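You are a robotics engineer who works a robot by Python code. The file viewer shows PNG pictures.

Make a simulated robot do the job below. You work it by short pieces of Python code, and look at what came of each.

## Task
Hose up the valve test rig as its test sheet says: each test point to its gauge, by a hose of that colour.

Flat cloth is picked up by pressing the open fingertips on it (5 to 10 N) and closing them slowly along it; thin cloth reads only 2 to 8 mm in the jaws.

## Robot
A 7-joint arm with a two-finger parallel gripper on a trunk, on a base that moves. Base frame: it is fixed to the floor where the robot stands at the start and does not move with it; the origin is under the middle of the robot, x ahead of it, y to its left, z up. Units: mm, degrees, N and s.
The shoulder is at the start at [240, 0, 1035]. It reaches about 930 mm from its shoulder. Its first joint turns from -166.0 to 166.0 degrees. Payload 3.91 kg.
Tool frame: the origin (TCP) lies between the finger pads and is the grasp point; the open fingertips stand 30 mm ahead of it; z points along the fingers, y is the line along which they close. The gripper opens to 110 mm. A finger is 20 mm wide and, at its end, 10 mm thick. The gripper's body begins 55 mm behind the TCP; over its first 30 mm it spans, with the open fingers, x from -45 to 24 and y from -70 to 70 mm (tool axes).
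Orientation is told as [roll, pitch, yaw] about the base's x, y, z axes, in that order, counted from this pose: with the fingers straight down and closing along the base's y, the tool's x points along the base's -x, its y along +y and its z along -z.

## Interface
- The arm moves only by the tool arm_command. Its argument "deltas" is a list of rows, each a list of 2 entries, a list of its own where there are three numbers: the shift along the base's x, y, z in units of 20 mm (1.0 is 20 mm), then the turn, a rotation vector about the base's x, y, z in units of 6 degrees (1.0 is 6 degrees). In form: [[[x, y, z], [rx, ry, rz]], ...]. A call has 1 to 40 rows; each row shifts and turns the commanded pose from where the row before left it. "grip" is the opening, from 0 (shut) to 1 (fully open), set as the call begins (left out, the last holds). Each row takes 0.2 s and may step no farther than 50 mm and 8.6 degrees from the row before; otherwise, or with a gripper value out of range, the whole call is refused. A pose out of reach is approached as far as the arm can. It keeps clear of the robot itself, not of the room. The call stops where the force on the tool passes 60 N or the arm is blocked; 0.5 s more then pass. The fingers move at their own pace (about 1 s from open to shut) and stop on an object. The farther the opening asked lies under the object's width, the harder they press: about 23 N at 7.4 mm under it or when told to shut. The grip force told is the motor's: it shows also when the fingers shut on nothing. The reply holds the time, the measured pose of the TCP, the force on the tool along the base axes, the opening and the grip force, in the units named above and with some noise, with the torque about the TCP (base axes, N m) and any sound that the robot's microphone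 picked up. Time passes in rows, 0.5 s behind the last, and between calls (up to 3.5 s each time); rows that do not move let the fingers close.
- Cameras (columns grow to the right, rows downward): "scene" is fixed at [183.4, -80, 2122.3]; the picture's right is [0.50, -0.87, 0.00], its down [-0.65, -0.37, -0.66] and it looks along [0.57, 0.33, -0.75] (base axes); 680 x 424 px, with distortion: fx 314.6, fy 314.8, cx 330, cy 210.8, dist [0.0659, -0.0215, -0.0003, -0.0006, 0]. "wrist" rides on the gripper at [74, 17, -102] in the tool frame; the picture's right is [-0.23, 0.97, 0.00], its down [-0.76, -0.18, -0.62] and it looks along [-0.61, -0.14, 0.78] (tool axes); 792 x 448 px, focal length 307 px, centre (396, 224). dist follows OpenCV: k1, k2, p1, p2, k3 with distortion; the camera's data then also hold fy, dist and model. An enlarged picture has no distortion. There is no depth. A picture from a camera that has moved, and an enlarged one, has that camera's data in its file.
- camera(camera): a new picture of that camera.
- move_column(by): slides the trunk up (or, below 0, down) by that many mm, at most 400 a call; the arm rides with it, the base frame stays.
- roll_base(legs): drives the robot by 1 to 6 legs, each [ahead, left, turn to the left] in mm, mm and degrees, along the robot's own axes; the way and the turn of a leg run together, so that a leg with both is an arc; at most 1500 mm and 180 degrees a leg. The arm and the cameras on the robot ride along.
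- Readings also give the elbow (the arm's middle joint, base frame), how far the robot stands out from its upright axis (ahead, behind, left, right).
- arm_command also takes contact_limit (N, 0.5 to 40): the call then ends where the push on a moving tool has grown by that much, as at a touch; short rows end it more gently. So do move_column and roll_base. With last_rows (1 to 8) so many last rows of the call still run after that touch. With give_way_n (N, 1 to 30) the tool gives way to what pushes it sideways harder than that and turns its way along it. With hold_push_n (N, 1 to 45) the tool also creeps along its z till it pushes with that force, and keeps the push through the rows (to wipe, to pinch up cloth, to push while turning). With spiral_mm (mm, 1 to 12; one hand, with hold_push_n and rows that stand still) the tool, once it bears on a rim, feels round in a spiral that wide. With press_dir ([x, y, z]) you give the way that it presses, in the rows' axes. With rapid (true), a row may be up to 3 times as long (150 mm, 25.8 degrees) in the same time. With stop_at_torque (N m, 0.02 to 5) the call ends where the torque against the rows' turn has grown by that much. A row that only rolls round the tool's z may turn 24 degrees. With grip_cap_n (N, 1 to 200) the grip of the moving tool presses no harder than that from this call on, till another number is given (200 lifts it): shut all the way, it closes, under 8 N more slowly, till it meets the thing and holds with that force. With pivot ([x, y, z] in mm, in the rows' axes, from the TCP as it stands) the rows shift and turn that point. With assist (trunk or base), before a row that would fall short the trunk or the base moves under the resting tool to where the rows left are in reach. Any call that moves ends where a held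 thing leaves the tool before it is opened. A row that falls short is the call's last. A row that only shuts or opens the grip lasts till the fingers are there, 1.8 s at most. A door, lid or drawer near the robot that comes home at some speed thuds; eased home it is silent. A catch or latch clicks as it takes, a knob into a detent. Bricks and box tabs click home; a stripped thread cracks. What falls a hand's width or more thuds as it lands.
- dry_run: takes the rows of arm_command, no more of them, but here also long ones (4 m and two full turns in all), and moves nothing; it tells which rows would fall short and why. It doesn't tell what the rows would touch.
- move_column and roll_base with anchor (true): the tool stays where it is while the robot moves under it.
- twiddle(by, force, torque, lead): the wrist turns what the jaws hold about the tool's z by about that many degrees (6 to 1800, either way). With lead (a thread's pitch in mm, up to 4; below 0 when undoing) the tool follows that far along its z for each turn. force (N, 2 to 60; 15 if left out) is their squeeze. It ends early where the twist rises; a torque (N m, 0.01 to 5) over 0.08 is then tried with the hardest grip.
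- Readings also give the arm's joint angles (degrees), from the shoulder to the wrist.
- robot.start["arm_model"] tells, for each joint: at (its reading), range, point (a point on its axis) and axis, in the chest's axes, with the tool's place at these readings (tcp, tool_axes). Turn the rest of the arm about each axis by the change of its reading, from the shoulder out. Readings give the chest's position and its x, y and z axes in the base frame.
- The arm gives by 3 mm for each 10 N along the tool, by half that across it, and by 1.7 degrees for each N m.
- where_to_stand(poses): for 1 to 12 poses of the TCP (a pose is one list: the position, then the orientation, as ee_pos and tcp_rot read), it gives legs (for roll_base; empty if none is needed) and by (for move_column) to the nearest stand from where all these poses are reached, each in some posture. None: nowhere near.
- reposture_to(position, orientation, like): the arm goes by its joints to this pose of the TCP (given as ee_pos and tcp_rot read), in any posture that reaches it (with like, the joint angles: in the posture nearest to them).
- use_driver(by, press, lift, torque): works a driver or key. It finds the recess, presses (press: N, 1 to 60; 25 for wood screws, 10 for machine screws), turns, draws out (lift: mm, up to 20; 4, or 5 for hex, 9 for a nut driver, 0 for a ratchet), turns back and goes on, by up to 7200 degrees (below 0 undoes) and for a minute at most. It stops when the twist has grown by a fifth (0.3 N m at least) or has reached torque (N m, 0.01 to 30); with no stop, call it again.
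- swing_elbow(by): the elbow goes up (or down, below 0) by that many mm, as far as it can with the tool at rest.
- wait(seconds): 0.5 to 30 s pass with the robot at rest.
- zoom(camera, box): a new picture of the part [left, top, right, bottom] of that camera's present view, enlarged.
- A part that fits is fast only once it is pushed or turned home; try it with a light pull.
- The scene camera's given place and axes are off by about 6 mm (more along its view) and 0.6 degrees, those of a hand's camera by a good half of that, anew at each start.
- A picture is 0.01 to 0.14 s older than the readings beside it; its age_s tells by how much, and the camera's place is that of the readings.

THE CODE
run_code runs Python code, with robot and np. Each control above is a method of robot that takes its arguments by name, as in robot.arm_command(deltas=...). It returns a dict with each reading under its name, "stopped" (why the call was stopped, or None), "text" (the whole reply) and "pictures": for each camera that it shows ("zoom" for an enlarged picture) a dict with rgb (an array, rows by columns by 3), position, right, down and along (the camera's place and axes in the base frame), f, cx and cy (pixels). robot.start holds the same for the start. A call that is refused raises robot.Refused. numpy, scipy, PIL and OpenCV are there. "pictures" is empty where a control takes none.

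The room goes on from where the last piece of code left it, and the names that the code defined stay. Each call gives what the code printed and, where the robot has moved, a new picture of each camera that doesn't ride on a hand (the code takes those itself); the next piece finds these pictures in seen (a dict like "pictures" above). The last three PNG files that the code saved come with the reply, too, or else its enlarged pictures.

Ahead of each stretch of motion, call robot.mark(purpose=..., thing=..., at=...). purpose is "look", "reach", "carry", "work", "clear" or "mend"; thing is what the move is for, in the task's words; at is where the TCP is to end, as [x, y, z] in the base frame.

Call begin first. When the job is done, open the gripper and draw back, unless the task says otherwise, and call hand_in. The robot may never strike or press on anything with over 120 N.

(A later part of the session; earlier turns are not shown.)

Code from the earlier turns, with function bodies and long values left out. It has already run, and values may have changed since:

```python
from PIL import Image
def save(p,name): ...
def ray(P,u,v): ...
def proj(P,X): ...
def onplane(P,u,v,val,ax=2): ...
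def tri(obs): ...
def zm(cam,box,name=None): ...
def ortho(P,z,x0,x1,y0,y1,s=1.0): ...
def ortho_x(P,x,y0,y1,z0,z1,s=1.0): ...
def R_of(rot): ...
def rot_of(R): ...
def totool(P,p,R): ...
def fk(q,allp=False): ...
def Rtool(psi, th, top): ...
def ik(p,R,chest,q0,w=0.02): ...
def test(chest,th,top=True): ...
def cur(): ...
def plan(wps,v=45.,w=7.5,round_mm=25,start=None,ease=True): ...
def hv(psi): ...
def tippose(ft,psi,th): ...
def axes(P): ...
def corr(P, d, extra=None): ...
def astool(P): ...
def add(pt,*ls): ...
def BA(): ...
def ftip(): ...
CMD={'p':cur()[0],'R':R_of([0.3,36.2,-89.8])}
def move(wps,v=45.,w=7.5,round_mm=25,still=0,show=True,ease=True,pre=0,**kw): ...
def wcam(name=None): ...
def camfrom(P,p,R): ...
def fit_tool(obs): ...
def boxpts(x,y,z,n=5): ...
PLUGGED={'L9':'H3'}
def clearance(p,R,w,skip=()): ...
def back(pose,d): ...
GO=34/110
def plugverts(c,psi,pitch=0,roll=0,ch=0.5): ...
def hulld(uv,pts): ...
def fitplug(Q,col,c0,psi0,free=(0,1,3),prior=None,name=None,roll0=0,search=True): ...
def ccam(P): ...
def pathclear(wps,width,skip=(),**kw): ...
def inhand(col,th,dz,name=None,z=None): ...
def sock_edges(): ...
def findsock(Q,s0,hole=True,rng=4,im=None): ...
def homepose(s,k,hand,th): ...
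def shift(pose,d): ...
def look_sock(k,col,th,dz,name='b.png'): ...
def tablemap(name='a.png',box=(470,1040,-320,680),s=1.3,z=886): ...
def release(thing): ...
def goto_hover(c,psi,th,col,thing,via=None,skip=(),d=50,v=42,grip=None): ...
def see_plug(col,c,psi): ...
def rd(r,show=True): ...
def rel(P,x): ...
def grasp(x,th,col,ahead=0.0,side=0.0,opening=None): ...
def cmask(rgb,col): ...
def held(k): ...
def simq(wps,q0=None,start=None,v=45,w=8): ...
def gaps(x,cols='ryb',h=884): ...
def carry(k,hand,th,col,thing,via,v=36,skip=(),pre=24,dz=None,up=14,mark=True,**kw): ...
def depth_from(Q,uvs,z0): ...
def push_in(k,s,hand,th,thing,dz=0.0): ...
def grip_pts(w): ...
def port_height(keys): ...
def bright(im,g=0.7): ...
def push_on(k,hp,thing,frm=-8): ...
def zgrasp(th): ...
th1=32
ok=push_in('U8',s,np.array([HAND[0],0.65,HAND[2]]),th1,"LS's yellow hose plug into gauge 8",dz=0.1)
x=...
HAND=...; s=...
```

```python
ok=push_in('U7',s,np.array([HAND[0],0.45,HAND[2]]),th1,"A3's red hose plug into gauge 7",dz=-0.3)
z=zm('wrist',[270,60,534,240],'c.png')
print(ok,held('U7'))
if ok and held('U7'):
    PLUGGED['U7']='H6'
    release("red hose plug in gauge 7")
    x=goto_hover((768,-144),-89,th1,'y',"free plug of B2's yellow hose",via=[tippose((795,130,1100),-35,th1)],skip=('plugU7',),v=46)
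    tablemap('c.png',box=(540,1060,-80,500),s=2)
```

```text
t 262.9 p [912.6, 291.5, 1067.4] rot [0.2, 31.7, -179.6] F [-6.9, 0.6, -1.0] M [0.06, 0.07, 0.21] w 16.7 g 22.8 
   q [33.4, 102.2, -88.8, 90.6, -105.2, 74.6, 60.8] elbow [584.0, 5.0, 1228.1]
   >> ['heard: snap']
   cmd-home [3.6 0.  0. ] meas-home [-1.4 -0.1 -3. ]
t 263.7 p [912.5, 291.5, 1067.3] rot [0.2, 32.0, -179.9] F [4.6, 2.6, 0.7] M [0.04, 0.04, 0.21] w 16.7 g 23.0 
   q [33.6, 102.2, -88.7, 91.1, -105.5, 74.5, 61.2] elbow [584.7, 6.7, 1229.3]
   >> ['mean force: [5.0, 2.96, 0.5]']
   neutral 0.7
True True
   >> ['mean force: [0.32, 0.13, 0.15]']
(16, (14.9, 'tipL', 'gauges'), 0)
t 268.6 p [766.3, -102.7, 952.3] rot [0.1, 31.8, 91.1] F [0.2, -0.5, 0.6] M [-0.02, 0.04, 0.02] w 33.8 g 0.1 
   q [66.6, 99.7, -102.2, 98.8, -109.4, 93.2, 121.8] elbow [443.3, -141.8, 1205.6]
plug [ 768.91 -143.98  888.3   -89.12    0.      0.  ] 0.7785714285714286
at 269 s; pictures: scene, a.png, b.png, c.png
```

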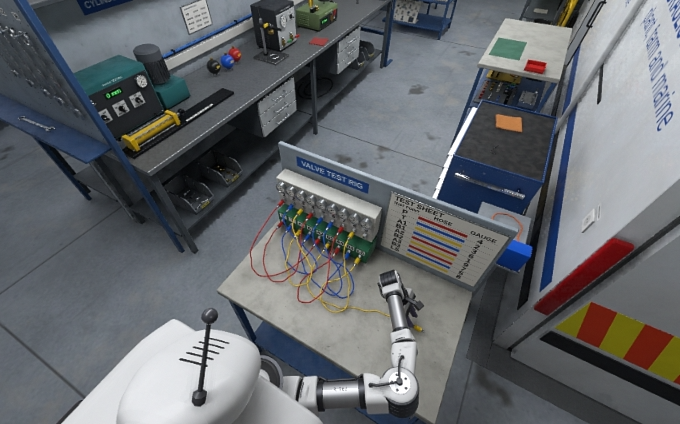

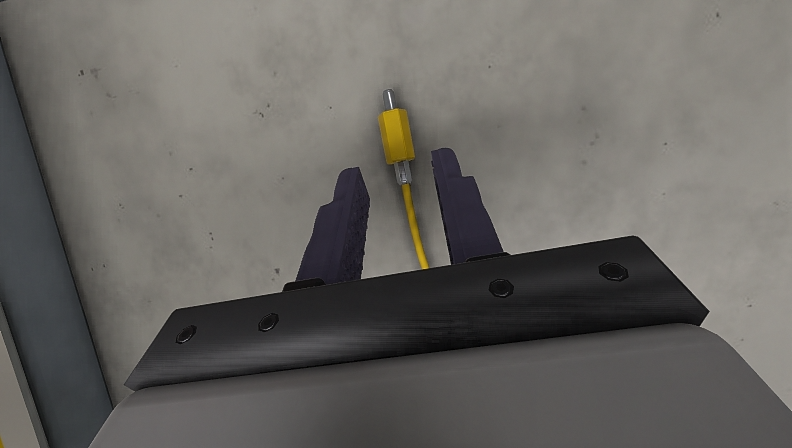

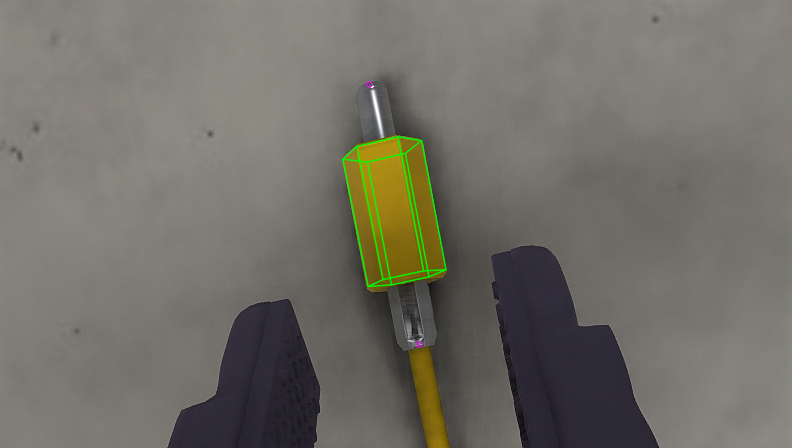

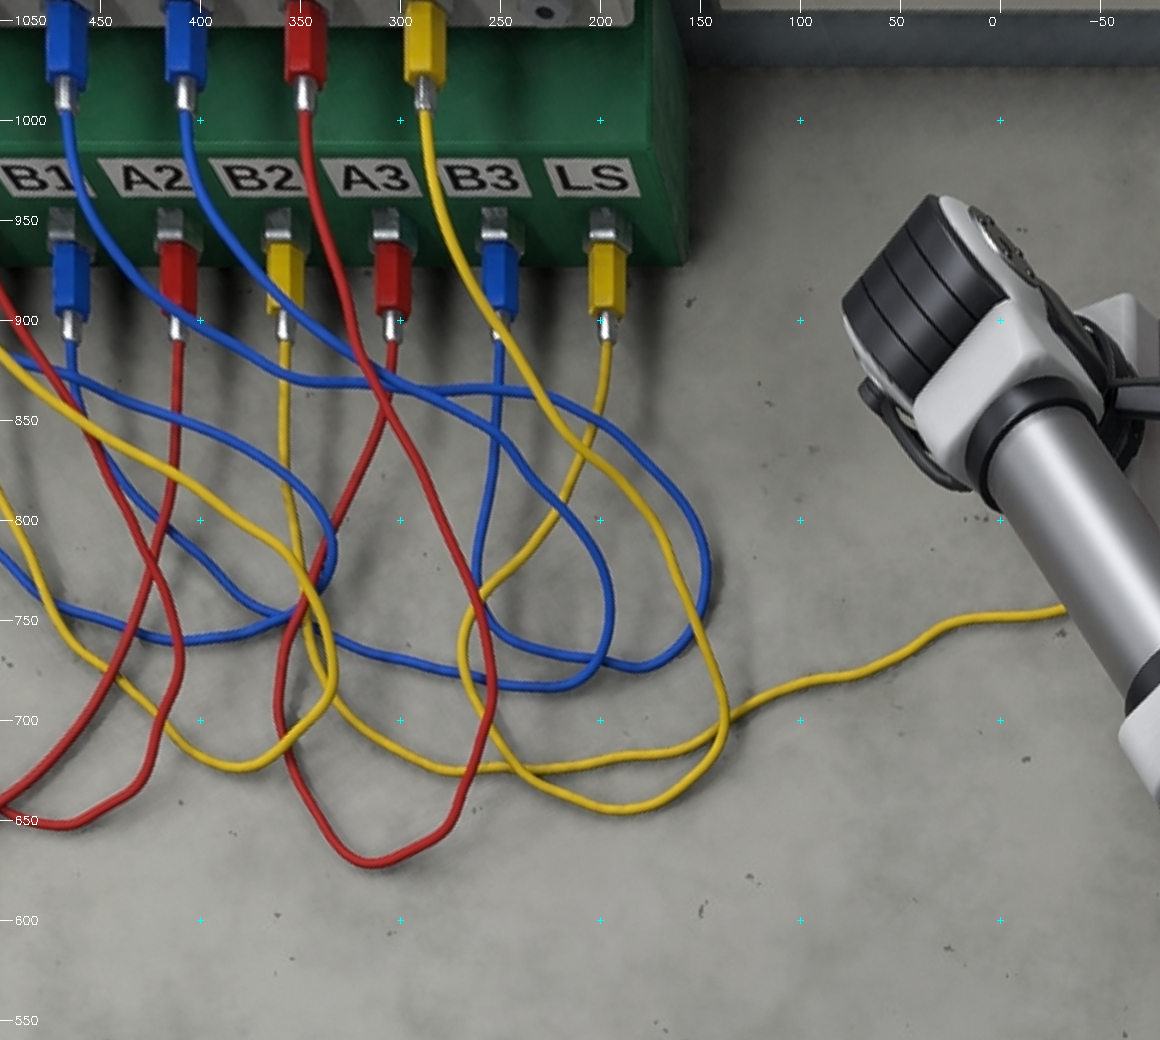

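```python
HAND=grasp(x,th1,'y')
if HAND is not None:
    s,HAND=carry('U9',HAND,th1,'y',"B2's yellow hose to gauge 9",[tippose((765,-128,960),-80,th1),tippose((765,10,1055),-45,th1),tippose((790,140,1075),-12,th1)],v=34,pre=30,up=12)
```

```text
down F [-0.1 -0.4 -0.1] meas-cmd [-2.4 -0.8 -2.3] w 33.8
   >> ['mean force: [-0.06, -0.33, 0.23]']
width 16.7 F [-0.2, 0.0, -0.4]
hand [-0.6  0.2  0.7] {'yaw': np.float64(0.2), 'roll': np.float64(2.8), 'ok': 0.62}
(17, (24.6, 'tipL', 'plugU8'), 16)
t 275.3 p [880.1, 188.8, 1069.4] rot [0.2, 31.9, 179.7] F [0.6, 0.0, -0.2] M [0.01, 0.01, 0.01] w 16.7 g 22.8 
   q [49.7, 103.1, -87.5, 101.5, -102.9, 71.2, 56.8] elbow [522.0, -72.2, 1235.1]
   >> ['mean force: [0.04, 0.11, -0.36]']
hand [-0.63  0.48  0.7 ] {'yaw': np.float64(-1.2), 'roll': np.float64(1.8), 'ok': 0.54} socket [ 944.6  188.4 1046.6] 0.242 vs model [1.5 0.2 0. ] meas-cmd [-1.43  0.68 -1.34]
at 275 s; pictures: scene, a.png, b.png, c.png
```

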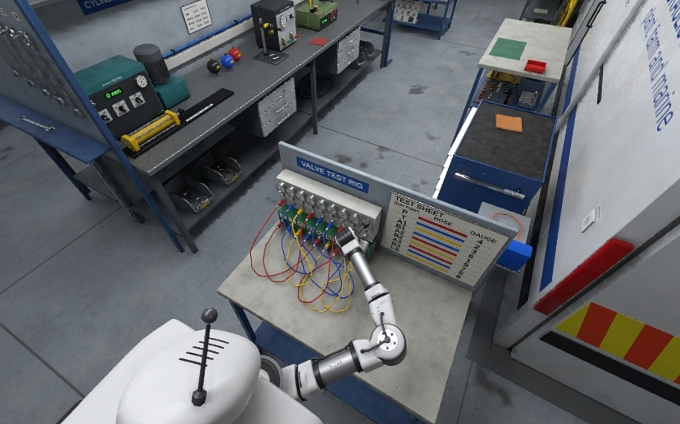

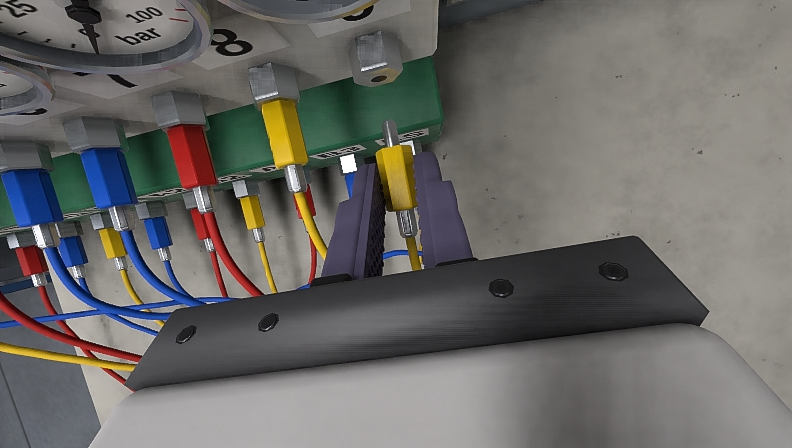

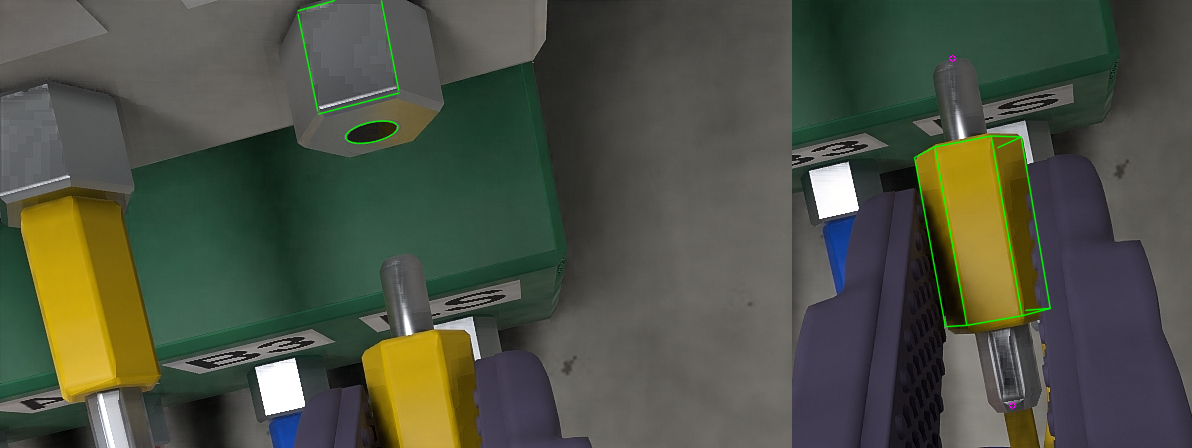

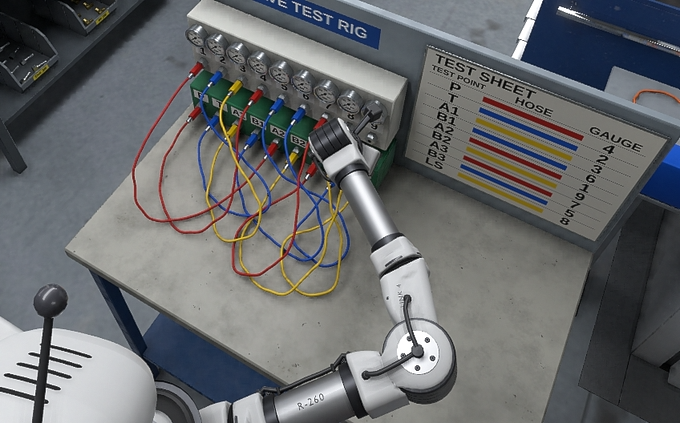

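```python
ok=push_in('U9',s,np.array([HAND[0],0.4,HAND[2]]),th1,"B2's yellow hose plug into gauge 9",dz=-0.3)
z=zm('wrist',[270,60,534,240],'c.png')
print(ok,held('U9'))
if ok and held('U9'):
    PLUGGED['U9']='H5'
    here=(CMD['p'].copy(),CMD['R']);end=tippose((730,-70,1150),0,th1)
    t=robot.dry_run(deltas=plan([back(here,60),end],v=42,start=here))['text'];print(t);assert 'every row' in t
    robot.mark(purpose='clear',thing='yellow hose plug in gauge 9',at=[float(v) for v in end[0]])
    move([],still=1,grip=GO,show=False)
    move([back(here,60)],v=35,show=False)
    r=move([end],v=42,grip=1.0,still=1)
    a=zm('scene',[262,172,392,272]);Image.fromarray(a['rgb']).resize((1360,846),Image.BICUBIC).save('a.png')
    tablemap('b.png',box=(580,1100,80,740),s=2)
```

```text
t 277.4 p [913.6, 187.3, 1067.6] rot [0.2, 31.6, 179.8] F [-7.2, -0.1, -1.4] M [0.02, 0.07, 0.11] w 16.7 g 22.9 
   q [45.8, 102.2, -88.4, 93.7, -102.3, 70.4, 52.5] elbow [542.4, -56.5, 1230.6]
   >> ['heard: snap']
   cmd-home [3.6 0.  0. ] meas-home [-0.1 -0.7 -2.8]
t 278.3 p [913.6, 187.1, 1067.4] rot [0.1, 31.8, 180.0] F [6.5, 1.2, 0.7] M [0.01, 0.05, 0.22] w 16.7 g 23.0 
   q [46.1, 102.3, -88.3, 94.1, -102.5, 70.3, 52.6] elbow [540.6, -59.2, 1231.0]
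   >> ['mean force: [5.77, 0.36, 1.05]']
   neutral 0.6
True True
every row is in reach
   >> ['mean force: [0.78, 0.25, 0.25]']
t 282.9 p [712.5, -71.7, 1174.1] rot [0.1, 32.1, -180.0] F [1.0, -0.6, 0.8] M [0.0, 0.05, 0.02] w 109.9 g 0.0 
   q [93.7, 100.3, -66.4, 113.3, -83.7, 77.6, 24.0] elbow [280.2, -182.3, 1230.9]
at 283 s; pictures: scene, c.png, a.png, b.png
```

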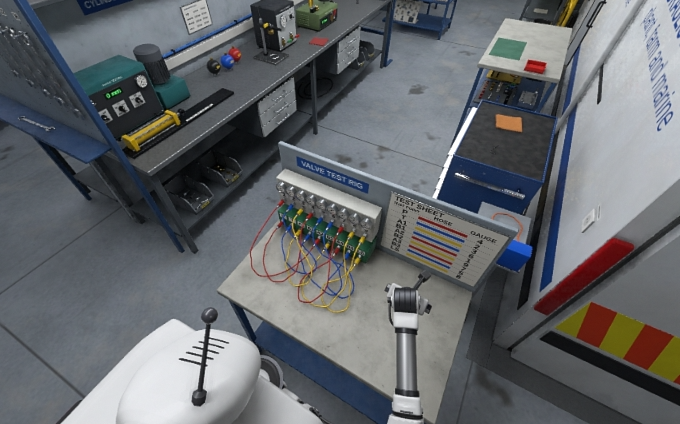

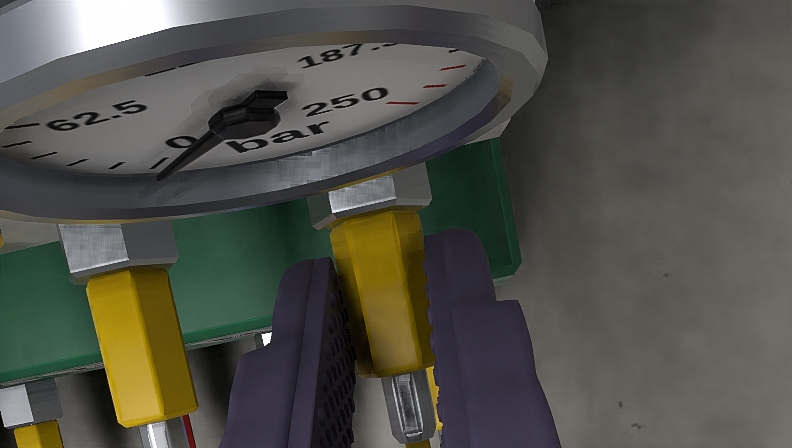

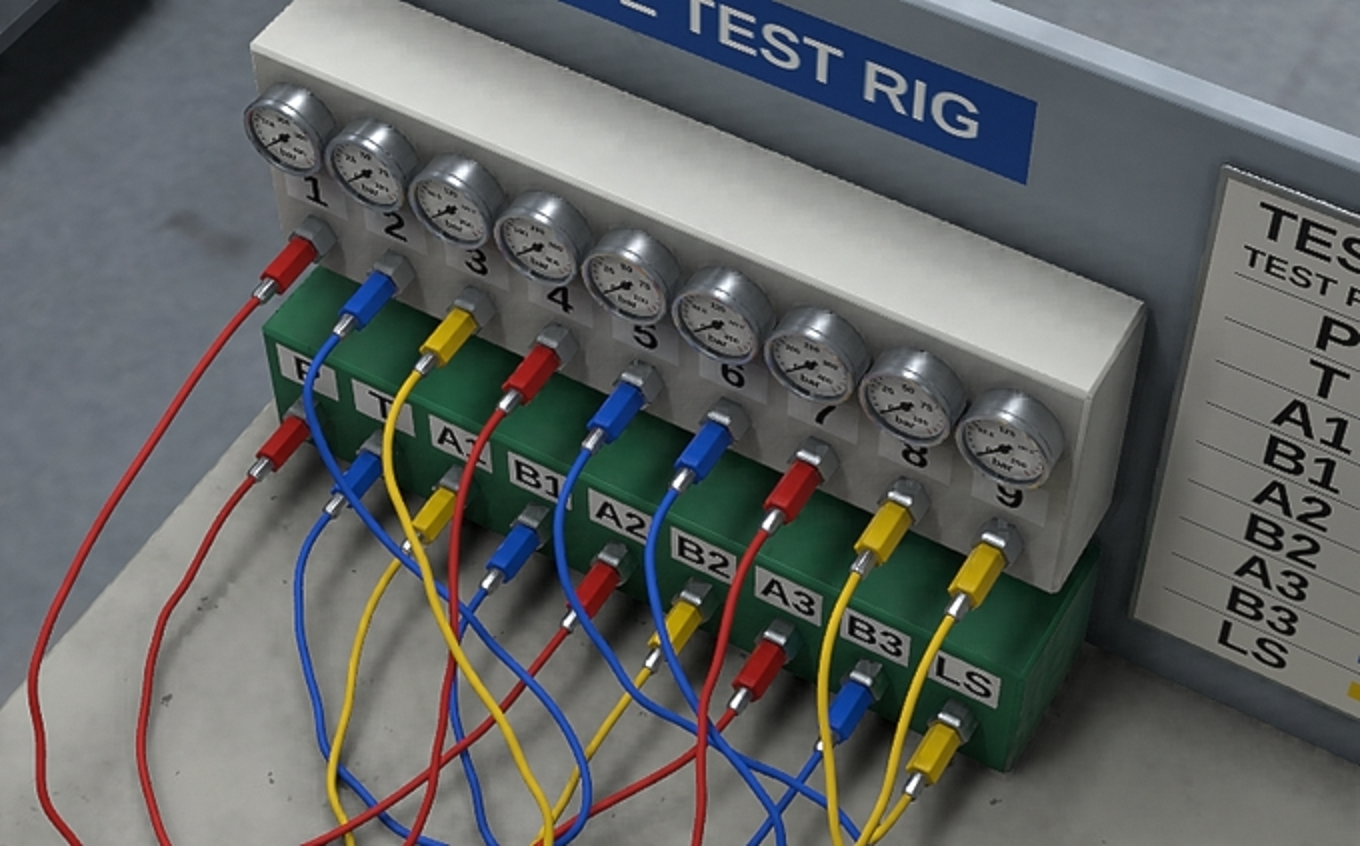

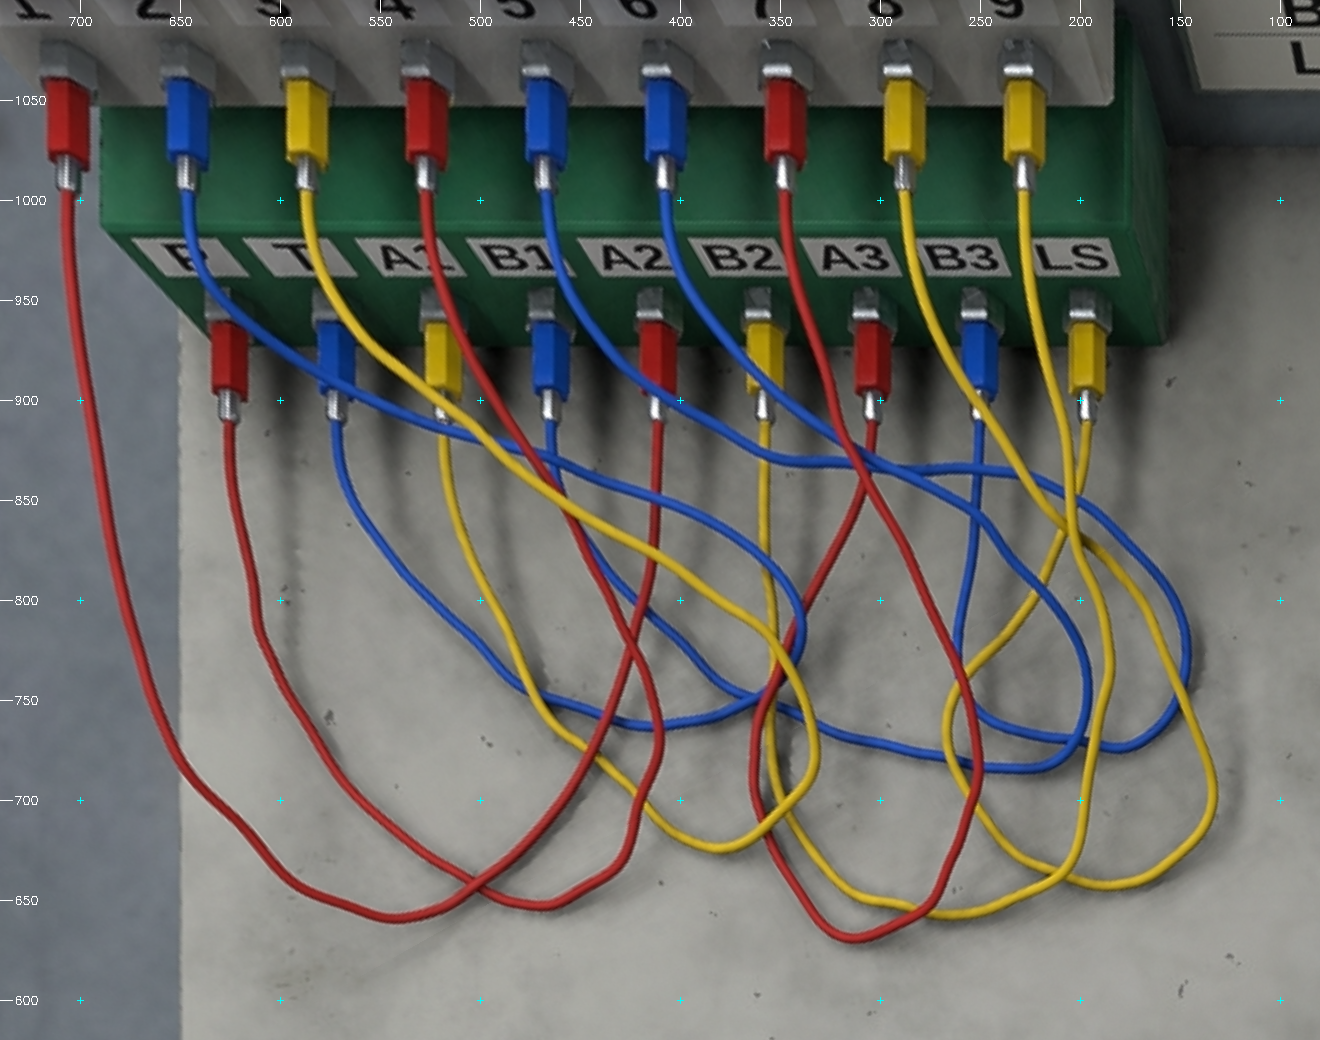

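Request:
hand_in()

```text
Handed in.
```

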